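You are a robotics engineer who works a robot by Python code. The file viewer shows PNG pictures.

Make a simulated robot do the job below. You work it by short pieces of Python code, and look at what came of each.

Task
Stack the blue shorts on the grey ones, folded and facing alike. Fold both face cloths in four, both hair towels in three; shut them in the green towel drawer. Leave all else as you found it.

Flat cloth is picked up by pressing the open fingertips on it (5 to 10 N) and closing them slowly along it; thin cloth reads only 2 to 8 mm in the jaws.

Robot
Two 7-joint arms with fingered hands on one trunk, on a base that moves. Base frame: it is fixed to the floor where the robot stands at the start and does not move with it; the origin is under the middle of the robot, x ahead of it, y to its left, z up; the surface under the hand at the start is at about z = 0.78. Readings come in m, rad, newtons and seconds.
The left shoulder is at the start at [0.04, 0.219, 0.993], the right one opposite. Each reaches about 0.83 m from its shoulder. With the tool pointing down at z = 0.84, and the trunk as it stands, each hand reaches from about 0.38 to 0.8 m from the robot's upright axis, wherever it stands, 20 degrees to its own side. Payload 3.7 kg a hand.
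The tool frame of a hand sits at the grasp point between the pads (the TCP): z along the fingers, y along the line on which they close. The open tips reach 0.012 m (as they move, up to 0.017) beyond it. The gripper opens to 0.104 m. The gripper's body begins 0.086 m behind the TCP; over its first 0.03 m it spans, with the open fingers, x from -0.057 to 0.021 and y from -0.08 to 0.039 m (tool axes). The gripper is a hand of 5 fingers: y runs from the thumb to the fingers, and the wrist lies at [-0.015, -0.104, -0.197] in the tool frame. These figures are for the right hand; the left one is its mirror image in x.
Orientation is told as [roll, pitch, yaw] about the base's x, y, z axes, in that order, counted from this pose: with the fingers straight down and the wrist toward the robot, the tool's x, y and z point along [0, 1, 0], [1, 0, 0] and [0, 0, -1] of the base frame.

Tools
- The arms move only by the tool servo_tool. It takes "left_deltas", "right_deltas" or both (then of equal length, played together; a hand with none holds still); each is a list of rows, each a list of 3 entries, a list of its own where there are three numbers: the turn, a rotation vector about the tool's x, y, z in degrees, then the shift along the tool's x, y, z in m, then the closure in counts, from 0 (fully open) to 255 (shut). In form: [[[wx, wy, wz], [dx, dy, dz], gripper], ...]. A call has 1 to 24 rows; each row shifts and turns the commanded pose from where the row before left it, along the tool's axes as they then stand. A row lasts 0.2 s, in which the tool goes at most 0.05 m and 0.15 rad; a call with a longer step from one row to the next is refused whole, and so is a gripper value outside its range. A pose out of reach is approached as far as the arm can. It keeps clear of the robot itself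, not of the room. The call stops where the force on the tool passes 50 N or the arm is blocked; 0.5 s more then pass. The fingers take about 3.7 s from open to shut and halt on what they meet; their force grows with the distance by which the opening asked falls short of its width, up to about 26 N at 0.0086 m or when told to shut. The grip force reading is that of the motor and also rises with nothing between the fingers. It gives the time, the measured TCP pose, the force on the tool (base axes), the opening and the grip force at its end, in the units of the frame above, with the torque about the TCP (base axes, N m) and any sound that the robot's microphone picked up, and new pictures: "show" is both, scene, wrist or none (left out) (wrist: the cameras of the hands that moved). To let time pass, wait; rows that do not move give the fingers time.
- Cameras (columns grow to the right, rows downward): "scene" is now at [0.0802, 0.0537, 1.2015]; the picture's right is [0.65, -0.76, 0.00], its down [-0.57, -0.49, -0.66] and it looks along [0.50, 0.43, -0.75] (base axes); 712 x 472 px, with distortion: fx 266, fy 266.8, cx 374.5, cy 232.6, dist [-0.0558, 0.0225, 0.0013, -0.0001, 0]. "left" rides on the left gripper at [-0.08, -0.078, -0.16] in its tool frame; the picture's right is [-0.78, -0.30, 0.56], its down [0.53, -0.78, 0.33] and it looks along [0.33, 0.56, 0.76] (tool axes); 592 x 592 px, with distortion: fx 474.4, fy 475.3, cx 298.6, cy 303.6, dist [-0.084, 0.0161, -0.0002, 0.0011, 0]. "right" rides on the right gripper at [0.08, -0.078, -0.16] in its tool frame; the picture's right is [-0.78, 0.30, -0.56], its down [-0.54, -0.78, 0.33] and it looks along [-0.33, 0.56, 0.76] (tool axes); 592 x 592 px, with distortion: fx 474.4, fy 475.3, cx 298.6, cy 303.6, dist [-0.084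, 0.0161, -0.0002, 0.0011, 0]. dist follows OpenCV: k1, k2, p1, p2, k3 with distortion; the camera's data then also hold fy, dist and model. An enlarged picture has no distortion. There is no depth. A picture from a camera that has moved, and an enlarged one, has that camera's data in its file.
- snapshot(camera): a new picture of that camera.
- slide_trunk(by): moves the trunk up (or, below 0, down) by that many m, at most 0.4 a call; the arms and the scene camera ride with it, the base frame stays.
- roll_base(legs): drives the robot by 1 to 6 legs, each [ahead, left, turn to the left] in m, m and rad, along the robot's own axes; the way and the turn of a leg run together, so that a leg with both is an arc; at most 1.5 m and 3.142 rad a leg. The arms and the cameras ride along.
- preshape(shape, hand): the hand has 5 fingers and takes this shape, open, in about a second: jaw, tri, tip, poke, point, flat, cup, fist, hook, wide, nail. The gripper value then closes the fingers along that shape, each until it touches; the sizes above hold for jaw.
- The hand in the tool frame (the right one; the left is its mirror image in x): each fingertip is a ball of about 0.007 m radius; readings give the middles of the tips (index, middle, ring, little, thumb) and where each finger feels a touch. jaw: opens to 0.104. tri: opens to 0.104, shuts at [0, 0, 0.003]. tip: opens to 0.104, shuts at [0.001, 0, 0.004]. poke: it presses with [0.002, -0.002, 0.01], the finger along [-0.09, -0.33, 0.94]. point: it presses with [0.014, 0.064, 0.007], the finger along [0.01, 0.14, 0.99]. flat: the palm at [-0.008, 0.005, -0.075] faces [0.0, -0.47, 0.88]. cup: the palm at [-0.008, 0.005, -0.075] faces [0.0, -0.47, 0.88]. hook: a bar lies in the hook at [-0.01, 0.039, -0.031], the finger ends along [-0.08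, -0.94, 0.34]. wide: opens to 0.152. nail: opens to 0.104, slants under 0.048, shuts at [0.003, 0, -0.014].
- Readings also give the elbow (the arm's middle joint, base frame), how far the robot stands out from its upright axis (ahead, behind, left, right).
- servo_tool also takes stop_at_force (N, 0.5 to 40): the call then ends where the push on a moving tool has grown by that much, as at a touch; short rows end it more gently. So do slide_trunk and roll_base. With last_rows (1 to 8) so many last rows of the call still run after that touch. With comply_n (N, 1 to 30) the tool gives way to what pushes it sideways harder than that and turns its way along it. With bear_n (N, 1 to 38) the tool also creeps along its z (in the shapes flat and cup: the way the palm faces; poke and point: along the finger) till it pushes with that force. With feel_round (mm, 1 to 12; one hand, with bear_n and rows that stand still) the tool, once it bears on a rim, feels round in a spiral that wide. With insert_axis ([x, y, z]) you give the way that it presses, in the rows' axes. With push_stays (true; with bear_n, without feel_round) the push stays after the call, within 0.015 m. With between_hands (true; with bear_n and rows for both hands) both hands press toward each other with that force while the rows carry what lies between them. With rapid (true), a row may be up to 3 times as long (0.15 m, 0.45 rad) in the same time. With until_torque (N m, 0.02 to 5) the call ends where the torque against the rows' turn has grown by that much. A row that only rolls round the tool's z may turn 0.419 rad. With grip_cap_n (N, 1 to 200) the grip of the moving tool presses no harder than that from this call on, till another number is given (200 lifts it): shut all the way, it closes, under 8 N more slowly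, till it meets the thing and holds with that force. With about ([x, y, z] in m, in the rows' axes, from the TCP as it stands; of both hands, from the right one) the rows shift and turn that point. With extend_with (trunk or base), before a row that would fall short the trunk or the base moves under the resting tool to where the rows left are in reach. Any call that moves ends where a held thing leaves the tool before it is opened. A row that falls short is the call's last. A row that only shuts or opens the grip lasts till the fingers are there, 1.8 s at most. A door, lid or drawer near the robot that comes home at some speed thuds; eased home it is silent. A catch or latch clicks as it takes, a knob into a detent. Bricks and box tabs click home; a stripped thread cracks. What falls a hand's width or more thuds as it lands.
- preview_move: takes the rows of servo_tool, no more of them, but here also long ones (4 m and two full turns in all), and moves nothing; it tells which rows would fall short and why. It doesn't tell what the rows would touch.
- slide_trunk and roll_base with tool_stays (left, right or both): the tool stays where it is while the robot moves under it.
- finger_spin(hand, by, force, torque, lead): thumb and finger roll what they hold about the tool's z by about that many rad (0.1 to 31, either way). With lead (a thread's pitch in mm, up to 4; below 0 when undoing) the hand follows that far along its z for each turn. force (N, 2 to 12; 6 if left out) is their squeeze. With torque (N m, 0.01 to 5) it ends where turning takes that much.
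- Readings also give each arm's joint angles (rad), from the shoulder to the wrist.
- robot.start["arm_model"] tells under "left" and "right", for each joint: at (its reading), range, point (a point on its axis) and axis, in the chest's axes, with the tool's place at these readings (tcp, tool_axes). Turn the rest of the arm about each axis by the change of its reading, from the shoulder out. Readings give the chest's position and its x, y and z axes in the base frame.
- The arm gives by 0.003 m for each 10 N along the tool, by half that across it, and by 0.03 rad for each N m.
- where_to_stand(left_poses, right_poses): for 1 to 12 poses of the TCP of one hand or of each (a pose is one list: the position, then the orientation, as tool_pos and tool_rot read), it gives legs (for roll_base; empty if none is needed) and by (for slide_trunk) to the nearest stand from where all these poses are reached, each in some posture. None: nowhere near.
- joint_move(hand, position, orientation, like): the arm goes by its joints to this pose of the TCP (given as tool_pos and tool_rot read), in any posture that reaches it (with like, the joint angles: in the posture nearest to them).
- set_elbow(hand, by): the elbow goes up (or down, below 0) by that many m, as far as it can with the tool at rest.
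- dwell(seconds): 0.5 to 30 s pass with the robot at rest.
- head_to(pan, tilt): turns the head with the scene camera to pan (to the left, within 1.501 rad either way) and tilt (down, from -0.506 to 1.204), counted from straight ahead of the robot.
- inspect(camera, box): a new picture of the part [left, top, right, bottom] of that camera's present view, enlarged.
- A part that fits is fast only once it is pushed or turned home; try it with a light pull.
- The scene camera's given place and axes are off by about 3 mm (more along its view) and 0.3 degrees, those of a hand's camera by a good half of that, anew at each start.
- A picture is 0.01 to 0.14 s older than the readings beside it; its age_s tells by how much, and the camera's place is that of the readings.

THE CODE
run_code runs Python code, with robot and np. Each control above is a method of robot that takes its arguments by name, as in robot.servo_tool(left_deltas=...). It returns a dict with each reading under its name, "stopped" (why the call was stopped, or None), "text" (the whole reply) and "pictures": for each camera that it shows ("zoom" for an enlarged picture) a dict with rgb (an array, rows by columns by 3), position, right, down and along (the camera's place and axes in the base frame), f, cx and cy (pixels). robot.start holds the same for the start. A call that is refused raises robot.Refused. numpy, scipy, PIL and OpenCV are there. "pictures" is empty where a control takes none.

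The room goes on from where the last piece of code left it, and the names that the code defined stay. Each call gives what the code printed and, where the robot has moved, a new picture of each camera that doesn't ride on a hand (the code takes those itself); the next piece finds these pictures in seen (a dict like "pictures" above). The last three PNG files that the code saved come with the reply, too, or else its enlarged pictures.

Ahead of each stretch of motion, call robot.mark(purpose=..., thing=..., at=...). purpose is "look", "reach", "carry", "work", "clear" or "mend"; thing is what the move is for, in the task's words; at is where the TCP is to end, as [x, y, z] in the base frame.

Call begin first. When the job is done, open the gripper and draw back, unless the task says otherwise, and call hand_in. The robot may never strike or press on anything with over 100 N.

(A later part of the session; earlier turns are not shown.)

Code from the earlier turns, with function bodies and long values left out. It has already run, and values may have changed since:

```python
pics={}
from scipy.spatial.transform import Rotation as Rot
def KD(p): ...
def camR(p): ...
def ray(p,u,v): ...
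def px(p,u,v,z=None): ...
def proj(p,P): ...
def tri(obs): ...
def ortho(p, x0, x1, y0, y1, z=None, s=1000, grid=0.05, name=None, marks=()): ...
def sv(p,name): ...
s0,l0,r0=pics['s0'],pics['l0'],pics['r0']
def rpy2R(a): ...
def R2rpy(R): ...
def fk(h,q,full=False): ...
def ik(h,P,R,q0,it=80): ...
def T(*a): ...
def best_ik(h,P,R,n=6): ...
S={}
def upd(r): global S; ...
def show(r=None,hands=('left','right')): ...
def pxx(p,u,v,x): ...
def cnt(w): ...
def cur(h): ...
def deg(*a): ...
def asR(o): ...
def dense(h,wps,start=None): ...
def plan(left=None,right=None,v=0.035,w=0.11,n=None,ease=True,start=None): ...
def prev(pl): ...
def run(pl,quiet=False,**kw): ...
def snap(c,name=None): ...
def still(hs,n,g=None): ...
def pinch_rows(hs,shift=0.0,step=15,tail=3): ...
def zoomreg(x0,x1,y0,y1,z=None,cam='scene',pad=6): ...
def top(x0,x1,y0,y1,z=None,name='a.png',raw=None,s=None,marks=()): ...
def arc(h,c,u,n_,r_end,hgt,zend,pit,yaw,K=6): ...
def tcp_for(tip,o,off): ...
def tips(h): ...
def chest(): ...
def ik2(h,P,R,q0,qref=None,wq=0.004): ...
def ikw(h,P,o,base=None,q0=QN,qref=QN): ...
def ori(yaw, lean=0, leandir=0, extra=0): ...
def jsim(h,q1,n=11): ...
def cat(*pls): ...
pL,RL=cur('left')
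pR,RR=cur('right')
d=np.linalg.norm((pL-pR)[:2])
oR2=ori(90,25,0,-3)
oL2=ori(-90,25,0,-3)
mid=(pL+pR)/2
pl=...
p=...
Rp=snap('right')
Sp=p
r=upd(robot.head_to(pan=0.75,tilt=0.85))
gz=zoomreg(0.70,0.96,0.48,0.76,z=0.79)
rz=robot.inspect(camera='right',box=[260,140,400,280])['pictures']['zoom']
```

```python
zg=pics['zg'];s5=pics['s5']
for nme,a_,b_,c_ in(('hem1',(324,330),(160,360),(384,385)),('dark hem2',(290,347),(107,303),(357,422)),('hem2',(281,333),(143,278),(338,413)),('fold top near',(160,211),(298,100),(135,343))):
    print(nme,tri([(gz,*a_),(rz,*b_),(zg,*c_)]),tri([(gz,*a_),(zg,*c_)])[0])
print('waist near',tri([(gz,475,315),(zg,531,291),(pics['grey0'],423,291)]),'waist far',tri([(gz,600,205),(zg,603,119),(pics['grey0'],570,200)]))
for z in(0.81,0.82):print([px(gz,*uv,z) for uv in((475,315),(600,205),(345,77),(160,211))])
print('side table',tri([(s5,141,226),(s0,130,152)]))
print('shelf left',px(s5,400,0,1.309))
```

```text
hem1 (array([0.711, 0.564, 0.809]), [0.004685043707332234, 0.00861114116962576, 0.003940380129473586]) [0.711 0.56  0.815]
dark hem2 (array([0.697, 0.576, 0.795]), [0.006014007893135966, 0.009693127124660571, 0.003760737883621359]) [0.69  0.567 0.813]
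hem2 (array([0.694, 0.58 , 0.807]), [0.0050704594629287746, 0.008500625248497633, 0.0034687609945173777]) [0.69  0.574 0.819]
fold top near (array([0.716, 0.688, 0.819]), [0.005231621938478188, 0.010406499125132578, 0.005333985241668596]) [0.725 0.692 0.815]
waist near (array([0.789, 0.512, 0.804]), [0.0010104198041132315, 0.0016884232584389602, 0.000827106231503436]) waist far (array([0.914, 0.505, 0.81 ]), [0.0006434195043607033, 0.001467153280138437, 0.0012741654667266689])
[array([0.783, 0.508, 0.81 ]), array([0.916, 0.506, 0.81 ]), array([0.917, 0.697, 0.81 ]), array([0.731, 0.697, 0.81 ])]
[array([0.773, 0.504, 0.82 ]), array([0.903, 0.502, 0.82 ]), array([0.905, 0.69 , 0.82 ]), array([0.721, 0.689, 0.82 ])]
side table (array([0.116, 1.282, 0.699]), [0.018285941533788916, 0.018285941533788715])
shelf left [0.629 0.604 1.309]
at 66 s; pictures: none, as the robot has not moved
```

```python
def rx(a,R): return Rot.from_euler('x',a,degrees=True).as_matrix()@R
print(rx(-20,oL2)[:,2])
for b in([0.21,0.47,0],[0.22,0.50,0],[0.21,0.53,0]):
  for yy,zz,t in((0.48,0.975,0),(0.668,0.84,-20),(0.70,0.90,-20)):
    a_=ikw('left',[0.866,yy,zz],rx(t,oL2),b,q0=S['left_joint angles']);b_=ikw('right',[0.744,yy,zz],rx(t,oR2),b,q0=S['right_joint angles'])
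    print(b,yy,'L',a_[0],round(a_[1],4),'R',b_[0],round(b_[1],4))
```

```text
[ 0.422 -0.359 -0.833]
[0.21, 0.47, 0] 0.48 L [ 1.142  0.087 -0.558  1.006  1.063 -1.333 -1.23 ] 0.0004 R [ 0.989  0.301 -0.77   1.667  1.082 -1.34  -0.757] 0.0002
[0.21, 0.47, 0] 0.668 L [ 0.955  0.264 -0.009  0.547  1.285 -1.414 -2.009] 0.0009 R [ 1.102 -0.351 -1.162  0.814  0.754 -1.141 -0.731] 0.0007
[0.21, 0.47, 0] 0.7 L [ 0.998  0.336 -0.023  0.652  1.314 -1.511 -1.885] 0.0007 R [ 1.411 -0.351 -1.533  0.826  1.212 -1.028 -0.566] 0.0122
[0.22, 0.5, 0] 0.48 L [ 1.137  0.052 -0.599  1.036  1.041 -1.31  -1.162] 0.0003 R [ 0.957  0.386 -0.739  1.744  1.128 -1.352 -0.766] 0.0002
[0.22, 0.5, 0] 0.668 L [ 0.855  0.248 -0.074  0.747  1.324 -1.375 -1.888] 0.0006 R [ 0.982 -0.261 -1.039  1.034  0.616 -1.267 -0.746] 0.0003
[0.22, 0.5, 0] 0.7 L [ 0.904  0.323 -0.073  0.842  1.352 -1.47  -1.769] 0.0005 R [ 1.14  -0.351 -1.056  0.946  0.709 -1.313 -0.698] 0.0004
[0.21, 0.53, 0] 0.48 L [ 1.182 -0.042 -0.585  0.899  0.998 -1.27  -1.194] 0.0004 R [ 0.939  0.43  -0.68   1.722  1.174 -1.369 -0.844] 0.0002
[0.21, 0.53, 0] 0.668 L [ 0.886  0.195 -0.094  0.705  1.3   -1.328 -1.884] 0.0006 R [ 0.98  -0.175 -1.037  1.109  0.657 -1.28  -0.765] 0.0002
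[0.21, 0.53, 0] 0.7 L [ 0.926  0.273 -0.102  0.821  1.33  -1.423 -1.754] 0.0005 R [ 1.086 -0.287 -0.974  1.038  0.659 -1.371 -0.753] 0.0003
at 66 s; pictures: none, as the robot has not moved
```

```python
robot.mark(purpose='carry',thing='blue shorts',at=[0.779,0.543,0.984])
b=S['robot x, y, heading']
r=upd(robot.roll_base(legs=[[0.225-b[0],0.51-b[1],-b[2]]]));show(r)
r=upd(robot.head_to(pan=0.1,tilt=0.85))
p=top(0.66,0.98,0.42,0.78,z=0.812,raw='b.png');sv(snap('right'),'c.png')
```

```text
t 68.9 stopped None base [0.2279, 0.5092, 0.0] chest [0.229, 0.5085, 1.1641]
  left [0.7792, 0.5426, 0.9842] [0.428, -0.035, -1.595] F [-3.5, 0.3, -0.5] w 0.0055 gf 26.4 q [1.525, 0.607, -1.494, 1.618, 1.627, -0.84, -0.757] el [0.5379, 0.8911, 1.1539]
  right [0.6542, 0.5422, 0.9841] [-0.436, -0.032, 1.588] F [3.5, -1.0, -0.6] w 0.0032 gf 25.7 q [0.824, 0.213, -0.712, 2.065, 0.885, -1.593, -0.513] el [0.5049, 0.2332, 0.963]
at 71 s; pictures: scene, a.png, b.png, c.png
```

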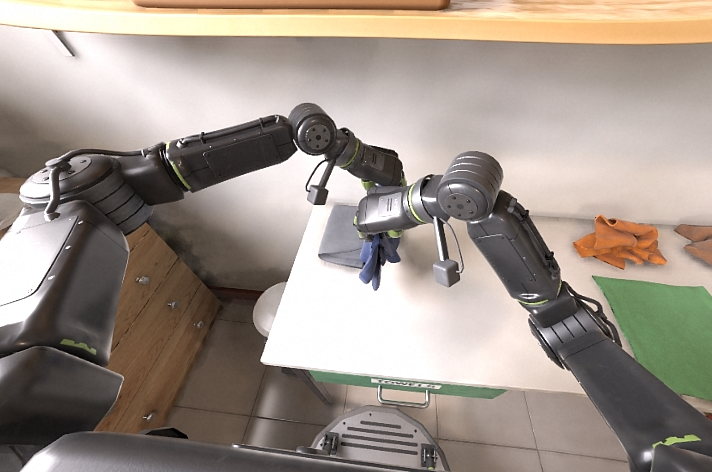

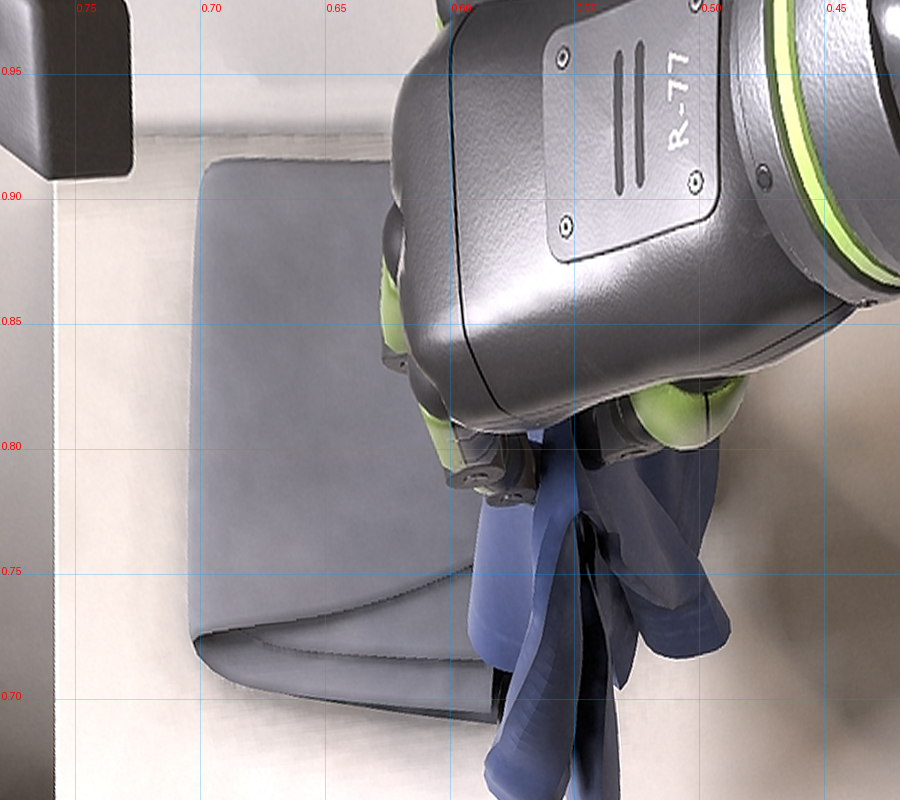

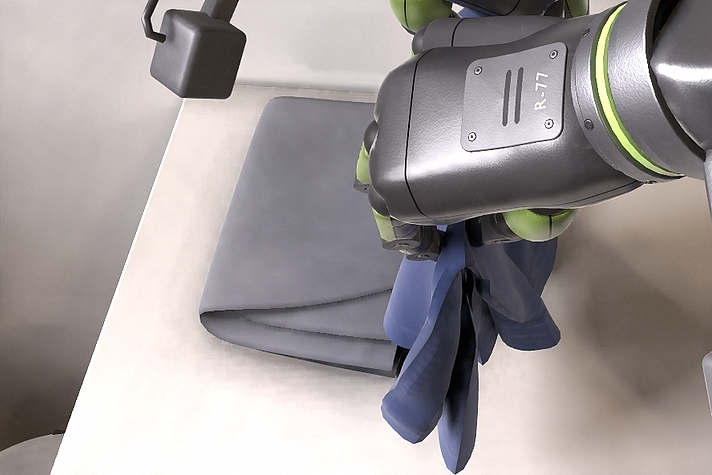

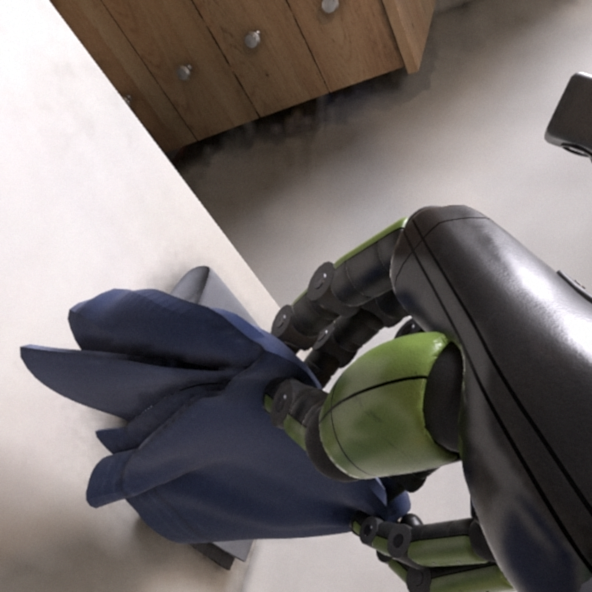

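```python
XL,XR=0.866,0.7445
def both(y,z,t,g=None,dx=0): return ([XL+dx,y,z],rx(t,oL2),g),([XR+dx,y,z],rx(t,oR2),g)
W=[both(0.51,0.986,0,dx=-0.04),both(0.49,0.982,0),both(0.515,0.957,0),both(0.582,0.921,-6),both(0.636,0.873,-14),both(0.668,0.843,-20)]
pl=plan(left=[w[0] for w in W],right=[w[1] for w in W],v=0.022)
if prev(pl):
    robot.mark(purpose='carry',thing='blue shorts',at=[XL,0.668,0.843])
    r=run(plan(left=[w[0] for w in W[:4]],right=[w[1] for w in W[:4]],v=0.022),show='wrist')
    sv(r['pictures']['left'],'b.png');sv(r['pictures']['right'],'c.png')
    sv(zoomreg(0.64,0.98,0.42,0.78,z=0.83),'a.png')
```

```text
17 rows: every row is in reach
left fingertips at the last pose, as now bent (base frame): [[0.865, 0.652, 0.844], [0.879, 0.66, 0.85], [0.892, 0.668, 0.857], [0.9, 0.673, 0.873], [0.865, 0.67, 0.842]]
right fingertips at the last pose, as now bent (base frame): [[0.738, 0.676, 0.832], [0.757, 0.68, 0.84], [0.77, 0.675, 0.853], [0.778, 0.682, 0.869], [0.745, 0.664, 0.843]]
t 74.5 stopped None base [0.2279, 0.5092, 0.0] chest [0.2291, 0.5081, 1.1638]
  left [0.867, 0.5828, 0.9215] [0.445, -0.15, -1.592] F [-1.6, -0.1, -0.2] w 0.0053 gf 26.0 q [1.302, 0.515, -1.318, 1.148, 1.873, -0.836, -1.328] el [0.5431, 0.8651, 1.0929]
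  right [0.744, 0.5813, 0.921] [-0.438, 0.059, 1.588] F [1.9, -0.5, -0.6] w 0.0032 gf 26.3 q [0.922, 0.11, -0.855, 1.593, 0.833, -1.367, -0.714] el [0.5259, 0.2679, 0.9829]
  * left joints allow a turn about the tool's z of [1.047, -0.349]
  * right joints allow a turn about the tool's z of [1.396, -2.094]
at 75 s; pictures: scene, b.png, c.png, a.png
```

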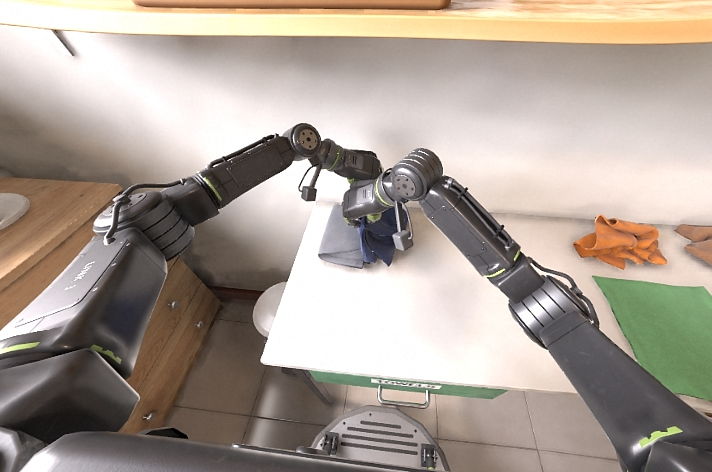

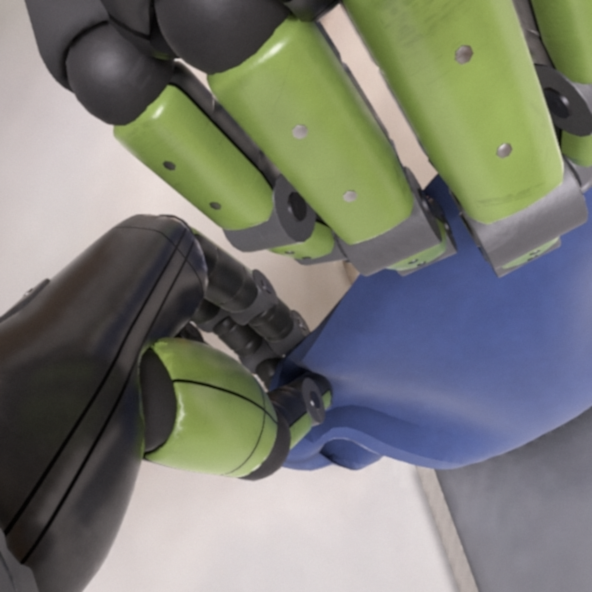

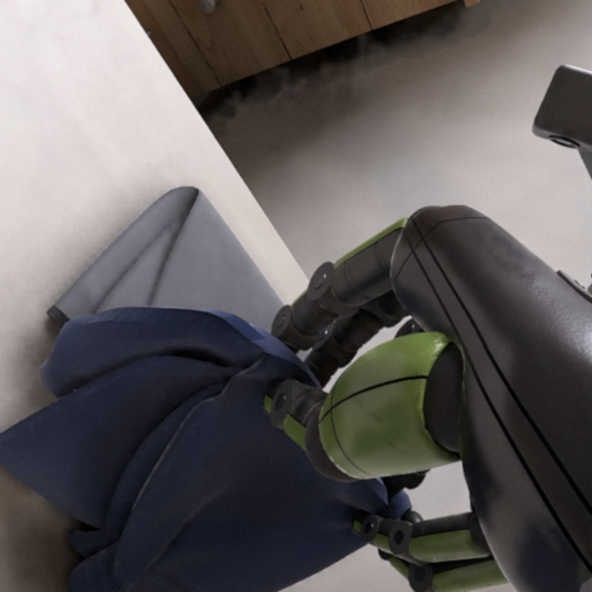

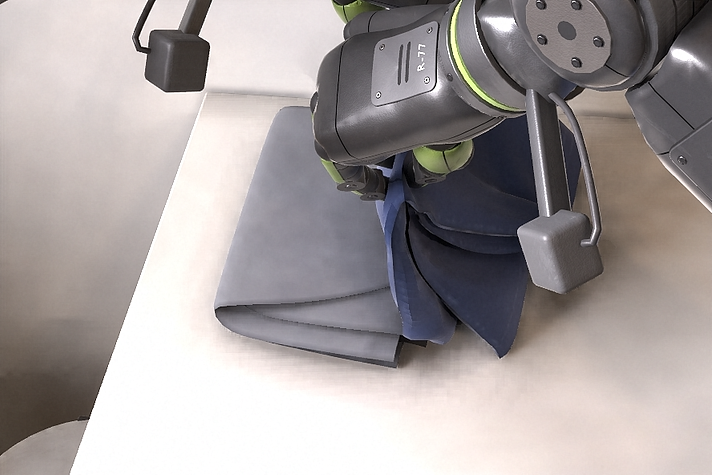

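```python
W2=[both(0.64,0.878,-14),both(0.672,0.846,-20)]
r=run(plan(left=[w[0] for w in W2],right=[w[1] for w in W2],v=0.02),show='wrist')
sv(r['pictures']['left'],'b.png');sv(r['pictures']['right'],'c.png')
sv(zoomreg(0.64,0.98,0.42,0.78,z=0.83),'a.png')
```

```text
t 77.3 stopped None base [0.2279, 0.5092, 0.0] chest [0.229, 0.509, 1.1644]
  left [0.8661, 0.6714, 0.8462] [0.445, -0.396, -1.594] F [-0.9, -0.2, 0.3] w 0.0053 gf 26.0 q [1.023, 0.557, -1.026, 0.848, 2.204, -0.998, -1.902] el [0.5089, 0.879, 1.029]
  right [0.7435, 0.6721, 0.8465] [-0.421, 0.295, 1.599] F [1.3, -0.8, 0.0] w 0.0015 gf 26.1 q [1.133, -0.164, -1.292, 1.11, 0.859, -1.182, -0.586] el [0.5479, 0.358, 1.0389]
  * left joints allow a turn about the tool's z of [0.524, -1.047]
  * right joints allow a turn about the tool's z of [1.396, -0.524]
at 78 s; pictures: scene, b.png, c.png, a.png
```

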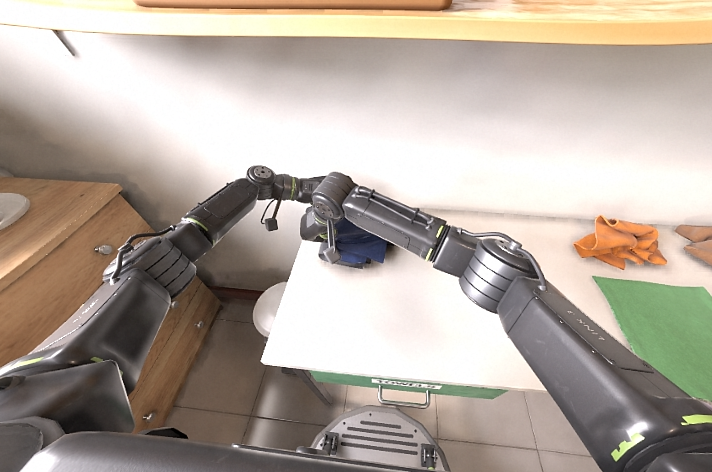

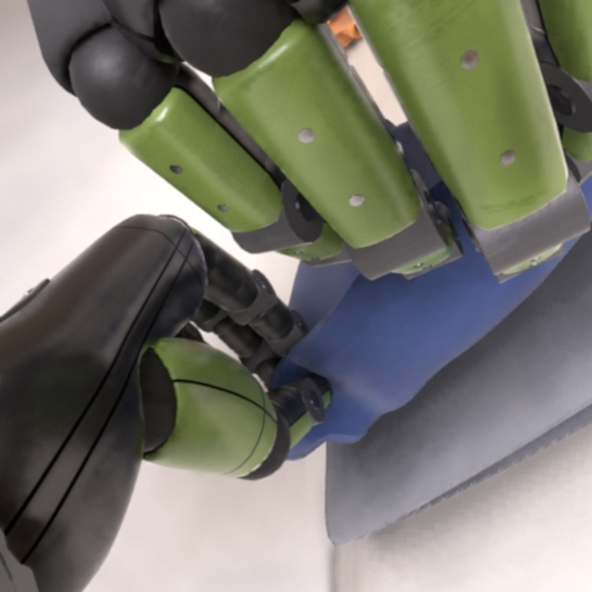

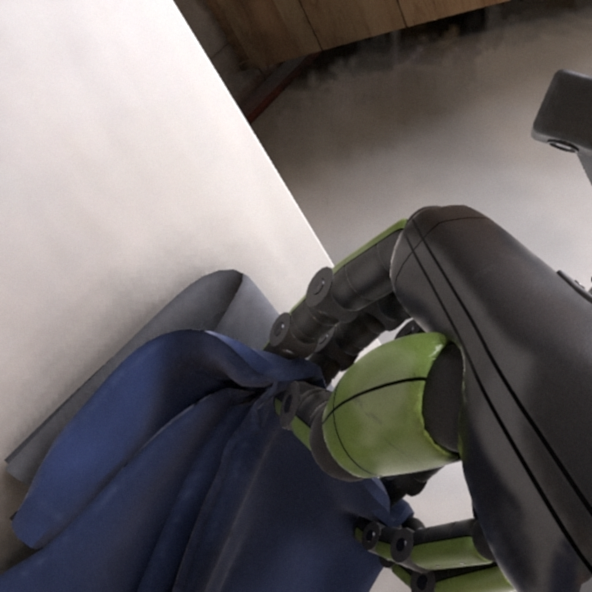

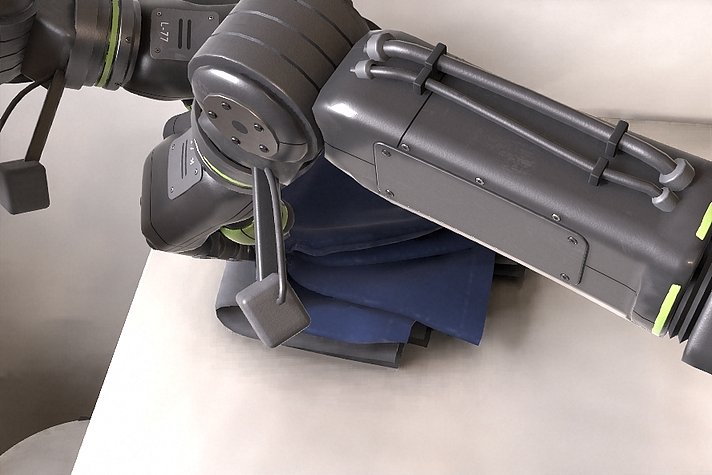

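```python
g=cnt(0.04)
W3=[both(0.676,0.842,-20,cnt(0.02)),both(0.68,0.846,-20,g)]
robot.mark(purpose='clear',thing='blue shorts',at=[0.80,0.70,0.93])
r=run(plan(left=[w[0] for w in W3],right=[w[1] for w in W3],n=7,ease=False),quiet=True)
pl=plan(left=[([XL-0.005,0.692,0.89],rx(-15,oL2),cnt(0.05)),([0.83,0.70,0.925],rx(-8,oL2),cnt(0.055)),([0.74,0.72,0.94],ori(-70,15,0),cnt(0.055))],
        right=[([XR-0.005,0.688,0.89],rx(-15,oR2),cnt(0.05)),([0.69,0.62,0.925],rx(-5,oR2),cnt(0.055)),([0.63,0.42,0.94],ori(60,15,0),cnt(0.055))],v=0.04)
if prev(pl):
    r=run(pl,show='wrist');sv(r['pictures']['left'],'c.png')
    p=top(0.66,0.98,0.42,0.78,z=0.825,raw='b.png')
```

```text
11 rows: every row is in reach
left fingertips at the last pose, as now bent (base frame): [[0.744, 0.692, 0.937], [0.76, 0.698, 0.941], [0.774, 0.704, 0.949], [0.786, 0.706, 0.965], [0.731, 0.746, 0.935]]
right fingertips at the last pose, as now bent (base frame): [[0.638, 0.447, 0.938], [0.652, 0.438, 0.942], [0.665, 0.43, 0.949], [0.676, 0.424, 0.965], [0.616, 0.396, 0.933]]
t 82.1 stopped None base [0.2278, 0.5092, 0.0] chest [0.2276, 0.5076, 1.1646]
  left [0.7401, 0.7193, 0.9407] [0.243, -0.089, -1.239] F [0.2, -0.1, 0.2] w 0.0545 gf 0.0 q [1.311, 1.073, -1.356, 1.784, 1.689, -0.843, -0.705] el [0.4298, 0.996, 1.1259]
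  right [0.6288, 0.4197, 0.9398] [-0.236, -0.134, 1.063] F [0.3, -0.2, -0.5] w 0.054 gf 0.1 q [1.141, 0.941, -1.271, 2.337, 0.899, -1.018, 0.318] el [0.4511, 0.043, 1.0861]
  * left joints allow a turn about the tool's z of [2.618, -3.142]
  * right joints allow a turn about the tool's z of [1.222, -3.665]
at 82 s; pictures: scene, c.png, a.png, b.png
```

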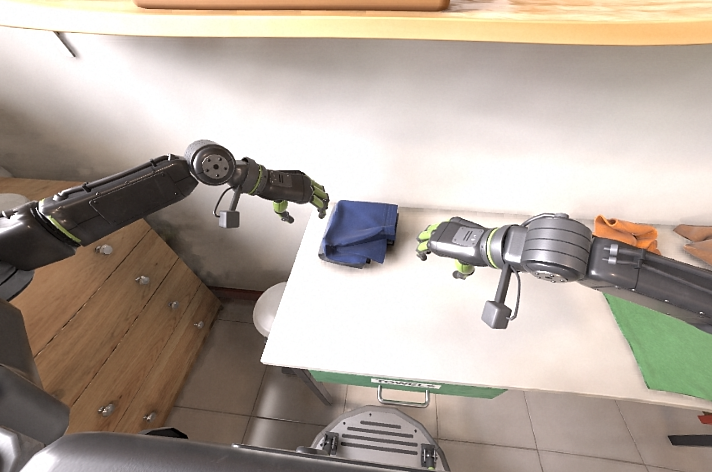

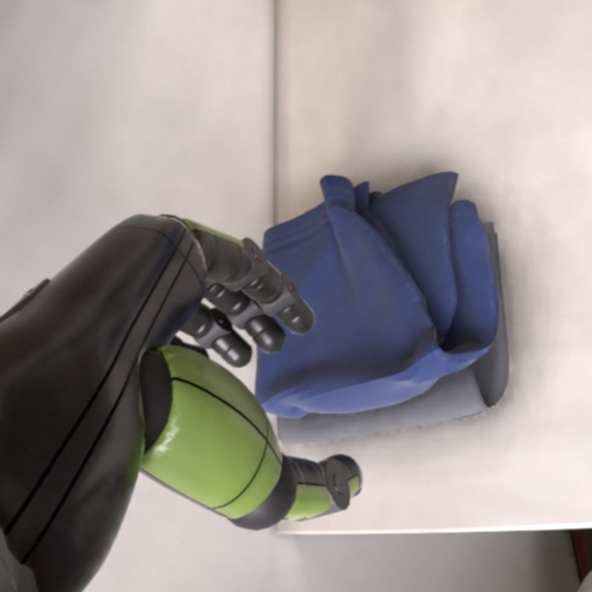

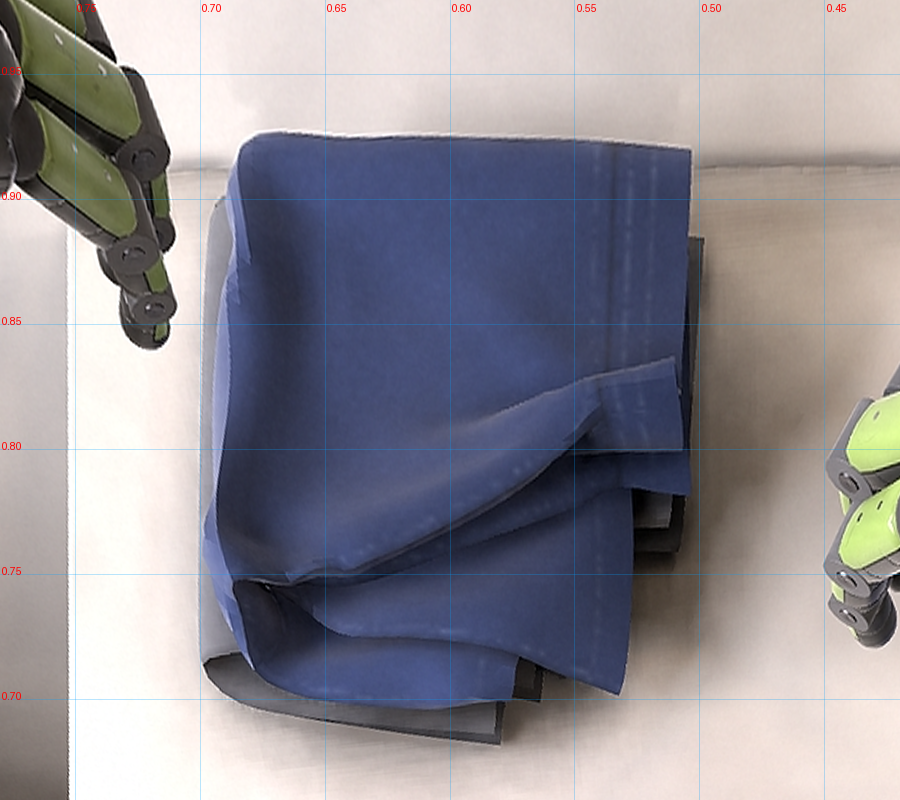

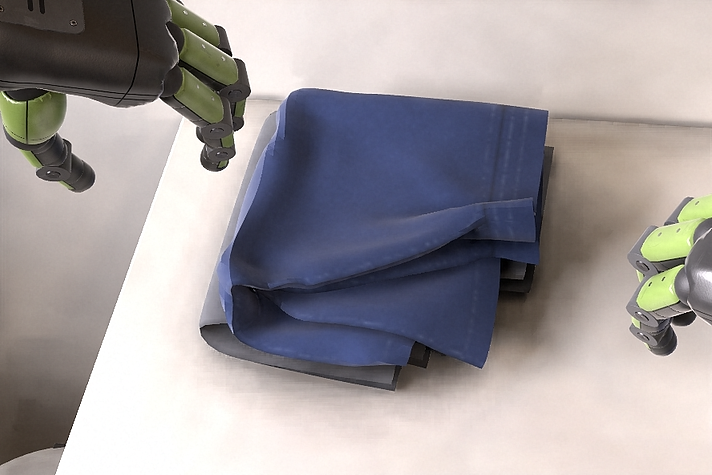

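```python
lz=robot.inspect(camera='left',box=[240,160,520,440])['pictures']['zoom'];sv(lz,'a.png')
Rp=snap('right');sv(Rp,'b.png')
Lp=snap('left')
for n,a_,b_ in(('waist far',(265,230),(549,111)),('ridge near',(440,347),(233,285)),('inner hem',(458,174),(485,368)),('corner bulge',(322,178),(532,198)),('far crease corner',(268,410),(298,89)),('grey fold near',(490,405),(201,326))):
    print(n,tri([(Lp,*a_),(p,*b_)]))
```

```text
waist far (array([0.919, 0.503, 0.826]), [0.0007248074236326397, 0.0007248074236323907])
ridge near (array([0.734, 0.68 , 0.844]), [0.0007440788793238953, 0.0007440788793238723])
inner hem (array([0.729, 0.531, 0.787]), [0.0011859351829621456, 0.0011859351829621003])
corner bulge (array([0.819, 0.511, 0.845]), [0.0004811587664800783, 0.0004811587664802616])
far crease corner (array([0.928, 0.68 , 0.818]), [0.003019366239904172, 0.003019366239904034])
grey fold near (array([0.734, 0.707, 0.799]), [0.0003135387334897049, 0.00031353873349000287])
at 82 s; pictures: a.png, b.png
```

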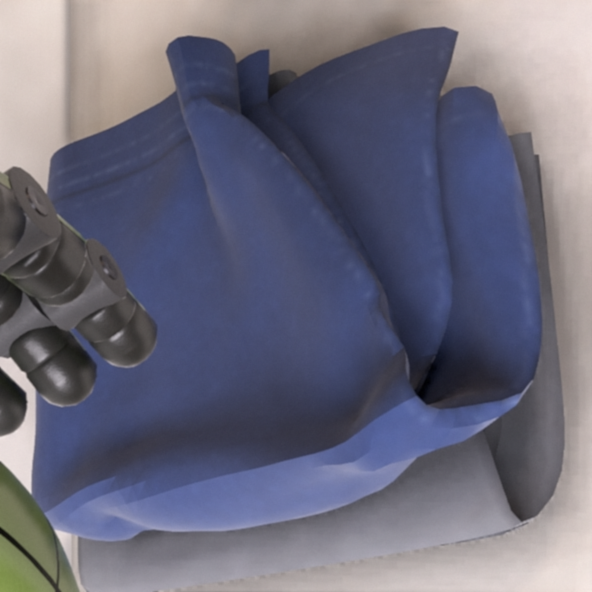

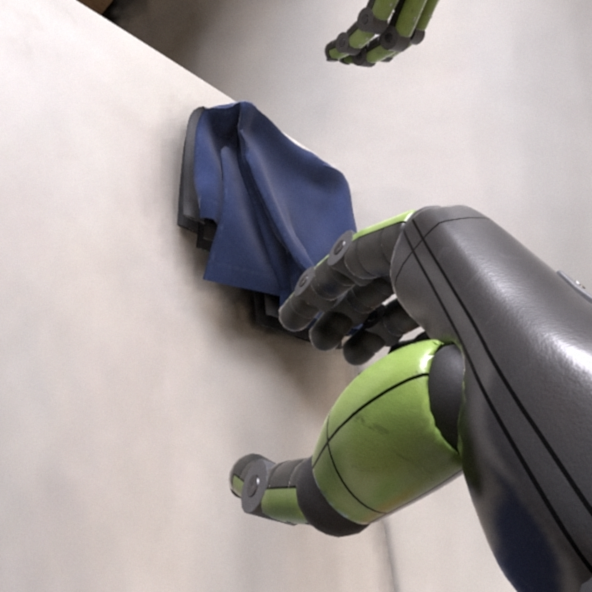

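```python
oLs=ori(-90,5,0,16);oRs=ori(90,8,0,5)
offL=[0.010,0.0345,0.0037];offR=[0.006,0.0345,0.0037]
Lw=[[0.80,0.655,0.885],[0.805,0.64,0.842],[0.805,0.675,0.838],[0.805,0.692,0.833]]
Rw=[[0.80,0.50,0.895],[0.848,0.528,0.843],[0.815,0.526,0.835],[0.783,0.524,0.831]]
wl=[(tcp_for(t,oLs,offL),oLs) for t in Lw];wr=[(tcp_for(t,oRs,offR),oRs) for t in Rw]
pl1=plan(left=wl[:2],right=wr[:2],v=0.035)
if prev(plan(left=wl,right=wr,v=0.035)):
    robot.mark(purpose='work',thing='blue shorts',at=[float(x) for x in wl[-1][0]])
    r=run(cat(pl1,plan(left=wl[2:],right=wr[2:],v=0.014,start={'left':wl[1],'right':wr[1]})),show='wrist')
    sv(r['pictures']['left'],'b.png');sv(r['pictures']['right'],'c.png');sv(zoomreg(0.64,0.98,0.42,0.78,z=0.83),'a.png')
```

```text
11 rows: every row is in reach
left fingertips at the last pose, as now bent (base frame): [[0.789, 0.693, 0.831], [0.806, 0.693, 0.833], [0.822, 0.691, 0.838], [0.836, 0.686, 0.85], [0.793, 0.759, 0.852]]
right fingertips at the last pose, as now bent (base frame): [[0.783, 0.524, 0.83], [0.8, 0.524, 0.832], [0.816, 0.525, 0.838], [0.829, 0.529, 0.852], [0.788, 0.455, 0.838]]
t 85.7 stopped None base [0.2279, 0.5092, 0.0] chest [0.2293, 0.5078, 1.1634]
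  left [0.7938, 0.7246, 0.8454] [0.091, 0.28, -1.539] F [0.1, -0.4, 0.6] w 0.0545 gf 0.1 q [1.332, 0.642, -1.468, 1.169, 1.696, -1.204, -1.121] el [0.5248, 0.9002, 1.1031]
  right [0.7878, 0.4893, 0.8371] [-0.135, 0.087, 1.555] F [0.6, -0.3, -0.5] w 0.054 gf 0.0 q [1.234, 0.326, -1.372, 1.157, 1.576, -1.042, -0.899] el [0.556, 0.204, 1.0661]
  * left joints allow a turn about the tool's z of [0.873, -3.84]
  * right joints allow a turn about the tool's z of [3.142, -0.698]
at 86 s; pictures: scene, b.png, c.png, a.png
```

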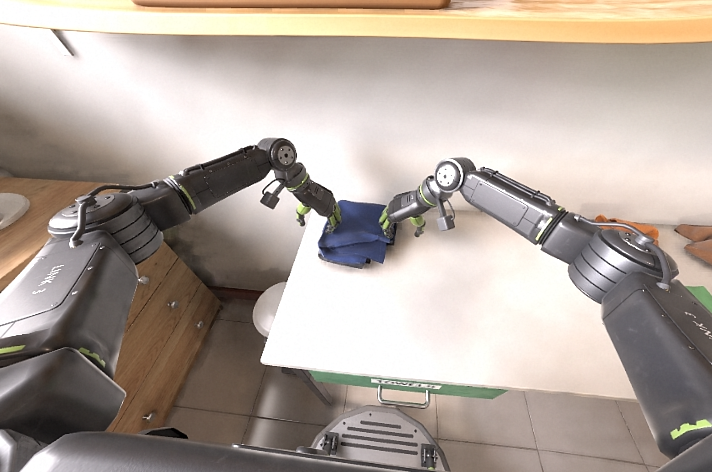

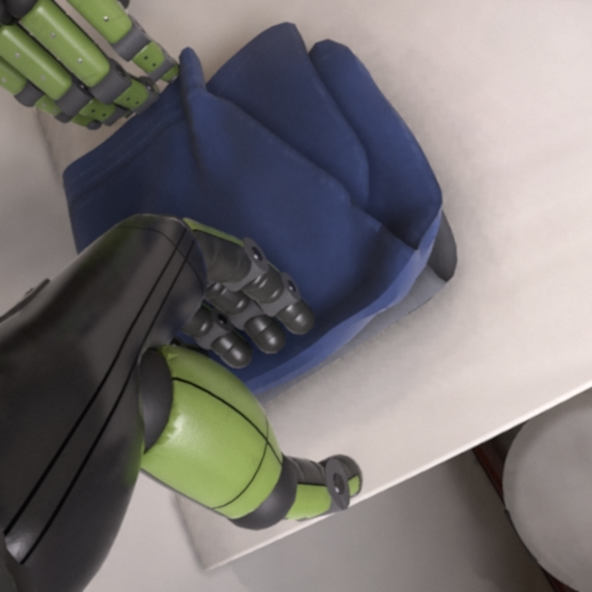

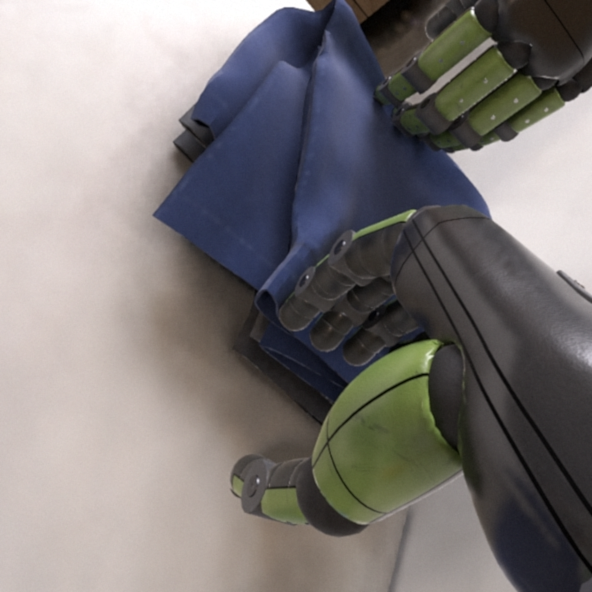

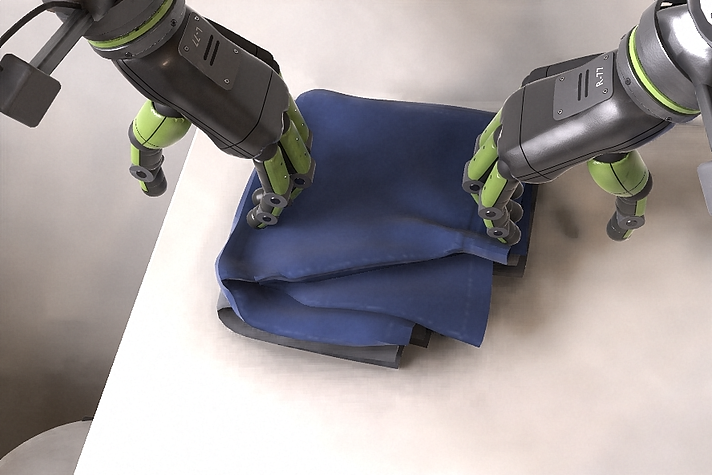

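```python
pL,_=cur('left');pR,_=cur('right')
pl=cat(plan(left=[(pL+[0,-0.003,-0.018],None)],right=[(pR+[-0.004,0,-0.02],None)],n=3,ease=False),still(['left','right'],7))
r=run(pl,bear_n=4,show='wrist')
sv(r['pictures']['left'],'b.png');sv(r['pictures']['right'],'c.png');sv(zoomreg(0.64,0.98,0.42,0.78,z=0.83),'a.png')
```

```text
t 88.2 stopped None base [0.2278, 0.5092, 0.0] chest [0.2281, 0.5079, 1.1633]
  left [0.7938, 0.7205, 0.8358] [0.093, 0.276, -1.536] F [1.1, 2.3, 5.4] w 0.0553 gf 0.0 q [1.311, 0.628, -1.463, 1.157, 1.686, -1.189, -1.122] el [0.526, 0.8961, 1.097]
  right [0.784, 0.4903, 0.8246] [-0.136, 0.08, 1.553] F [1.0, -1.8, 4.3] w 0.055 gf 0.0 q [1.204, 0.328, -1.368, 1.161, 1.56, -1.019, -0.904] el [0.553, 0.204, 1.058]
  * left_mean force [0.81, 1.6, 6.42]
  * right_mean force [1.78, -1.62, 7.12]
  * left joints allow a turn about the tool's z of [0.873, -3.84]
  * right joints allow a turn about the tool's z of [3.142, -0.698]
at 88 s; pictures: scene, b.png, c.png, a.png
```

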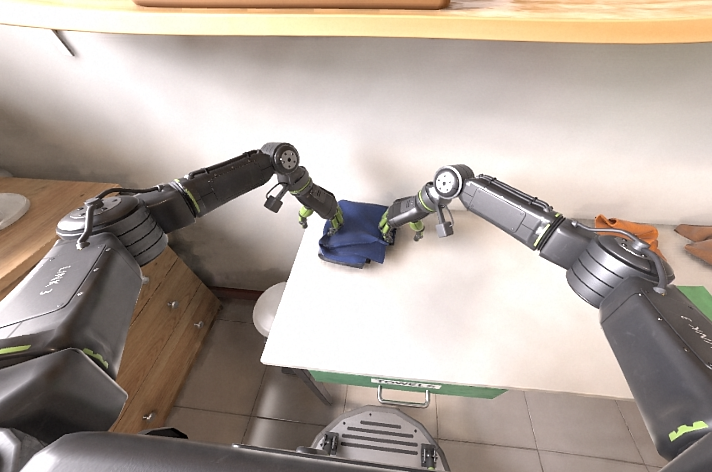

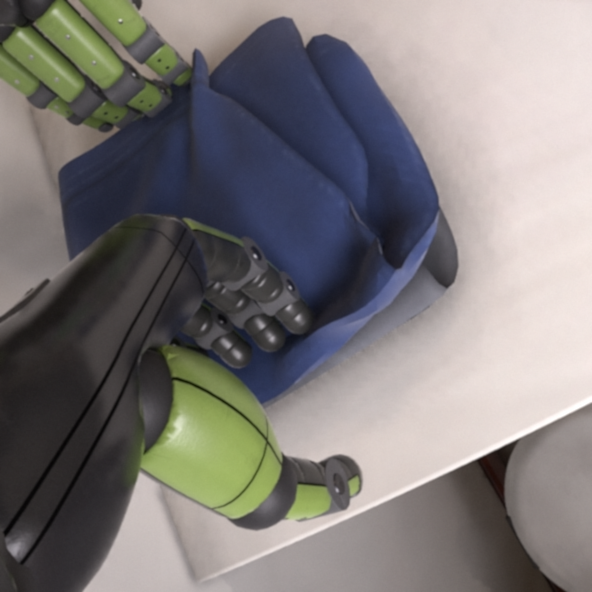

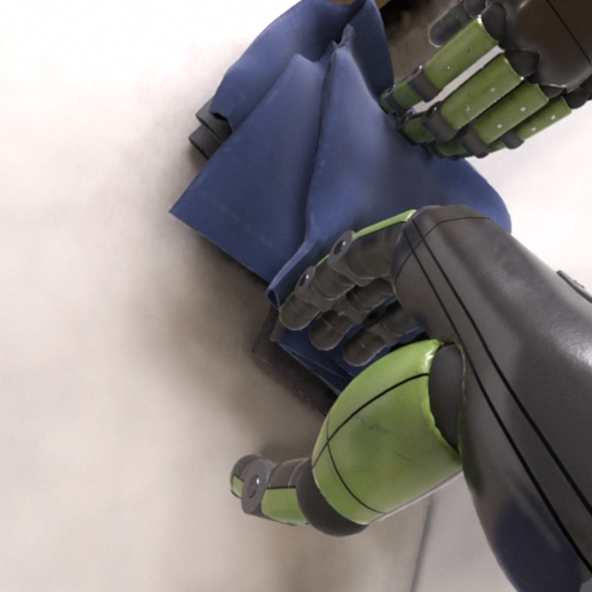

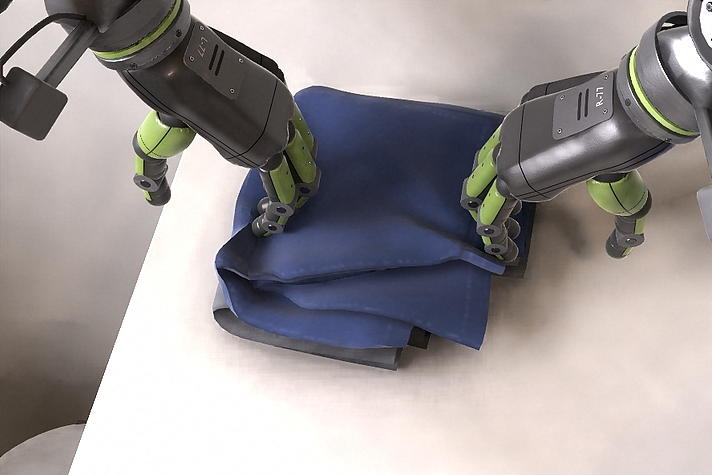

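```python
pL,_=cur('left');pR,_=cur('right');g=cnt(0.04)
pl=plan(left=[(pL+[0,0.003,0.04],None),([0.74,0.76,0.915],[0,5,-50],g),([0.70,0.76,0.92],[0,0,-10],g)],
        right=[(pR+[-0.003,0,0.04],None),([0.73,0.38,0.91],[0,3,50],g),([0.70,0.28,0.92],[0,0,10],g)],v=0.04,w=0.135)
if prev(pl):
    robot.mark(purpose='clear',thing='blue shorts',at=[0.70,0.76,0.92])
    r=run(pl,show='wrist');sv(r['pictures']['left'],'c.png')
    p=top(0.66,0.98,0.42,0.78,z=0.825,raw='b.png')
```

```text
13 rows: every row is in reach
left fingertips at the last pose, as now bent (base frame): [[0.733, 0.748, 0.913], [0.736, 0.765, 0.914], [0.739, 0.781, 0.918], [0.744, 0.796, 0.93], [0.665, 0.766, 0.915]]
right fingertips at the last pose, as now bent (base frame): [[0.734, 0.293, 0.915], [0.737, 0.276, 0.915], [0.739, 0.26, 0.919], [0.745, 0.245, 0.931], [0.666, 0.274, 0.916]]
t 91.9 stopped None base [0.2278, 0.5092, 0.0] chest [0.2275, 0.5072, 1.1644]
  left [0.7001, 0.7605, 0.9175] [0.002, 0.002, -0.184] F [0.2, -0.2, 0.0] w 0.039 gf 0.1 q [1.321, 1.176, -1.447, 2.084, 0.962, -1.063, 0.857] el [0.4029, 1.0112, 1.133]
  right [0.7003, 0.2813, 0.9189] [-0.009, 0.005, 0.178] F [0.3, 0.1, -0.4] w 0.04 gf 0.0 q [1.213, 1.086, -1.309, 2.098, 0.906, -1.178, 0.897] el [0.4208, 0.0158, 1.1118]
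  * left joints allow a turn about the tool's z of [3.491, -2.269]
  * right joints allow a turn about the tool's z of [2.443, -3.665]
at 92 s; pictures: scene, c.png, a.png, b.png
```

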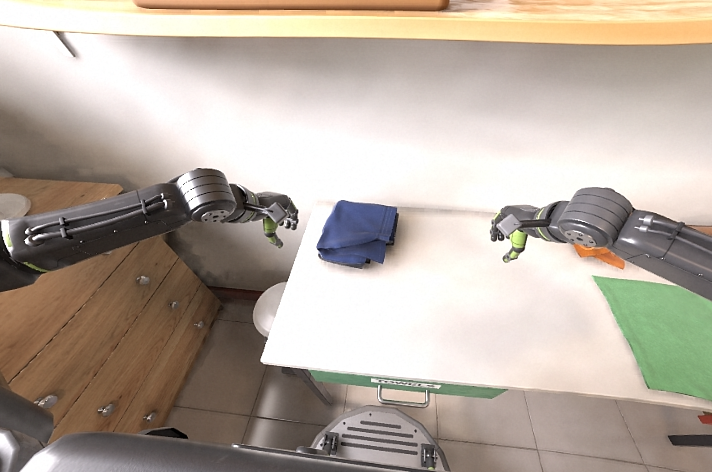

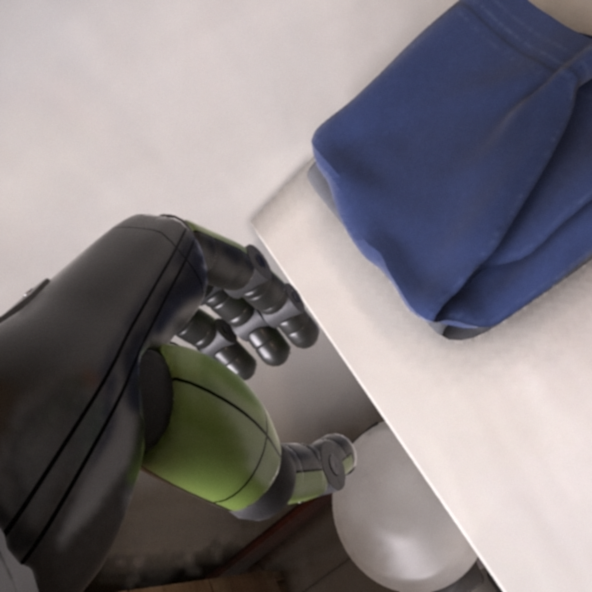

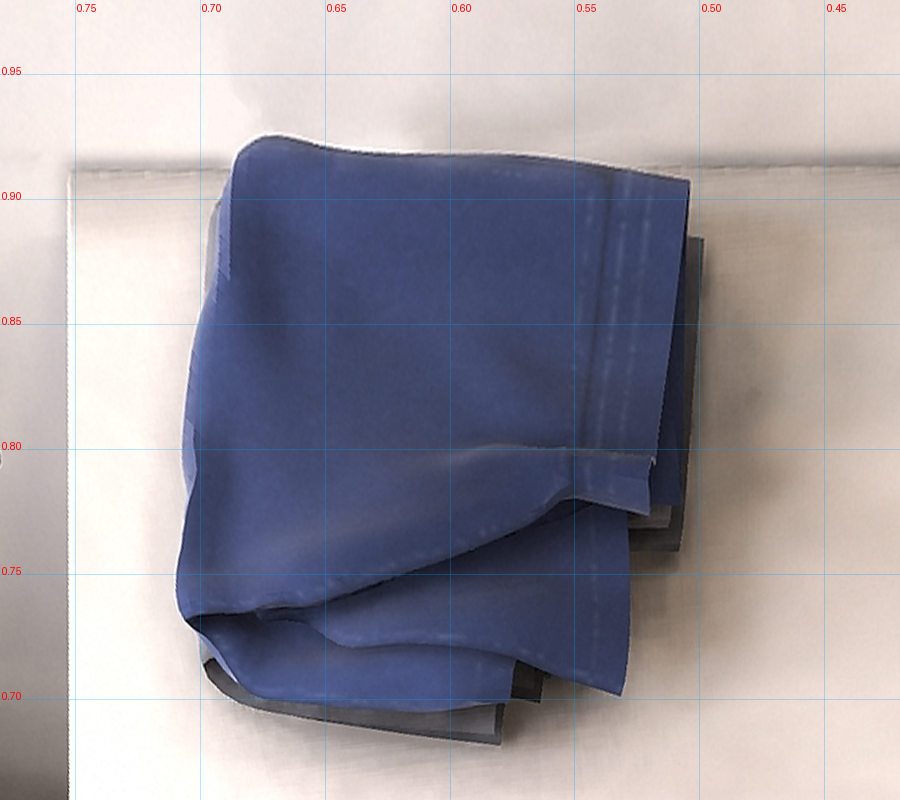

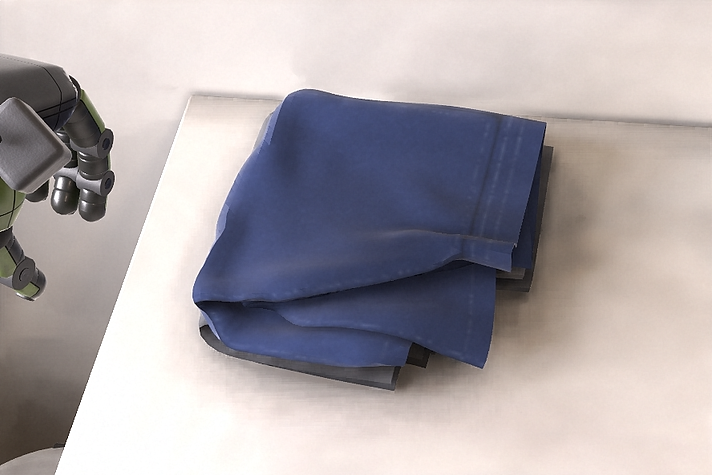

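```python
def goto(x,y,th=0):
    b=S['robot x, y, heading'];c_,s_=np.cos(b[2]),np.sin(b[2]);dx,dy=x-b[0],y-b[1]
    r=upd(robot.roll_base(legs=[[float(c_*dx+s_*dy),float(-s_*dx+c_*dy),float(th-b[2])]]));show(r);return r
robot.mark(purpose='reach',thing='green face cloth',at=[0.58,0.10,0.92])
r=goto(0.11,-0.15)
r=upd(robot.head_to(pan=-0.1,tilt=0.9))
p=top(0.44,1.0,-0.78,0.05,z=0.782,raw='b.png',s=1400)
```

```text
t 95.6 stopped None base [0.1039, -0.1571, -0.003] chest [0.1081, -0.1581, 1.1645]
  left [0.5805, 0.0956, 0.9181] [0.004, 0.003, -0.184] F [0.3, -0.1, 0.1] w 0.039 gf 0.1 q [1.319, 1.178, -1.447, 2.084, 0.962, -1.061, 0.857] el [0.2829, 0.3492, 1.133]
  right [0.5811, -0.3832, 0.9187] [-0.006, 0.004, 0.178] F [0.6, -0.4, -0.4] w 0.04 gf 0.0 q [1.211, 1.086, -1.309, 2.1, 0.904, -1.18, 0.899] el [0.3029, -0.646, 1.1121]
at 97 s; pictures: scene, a.png, b.png
```

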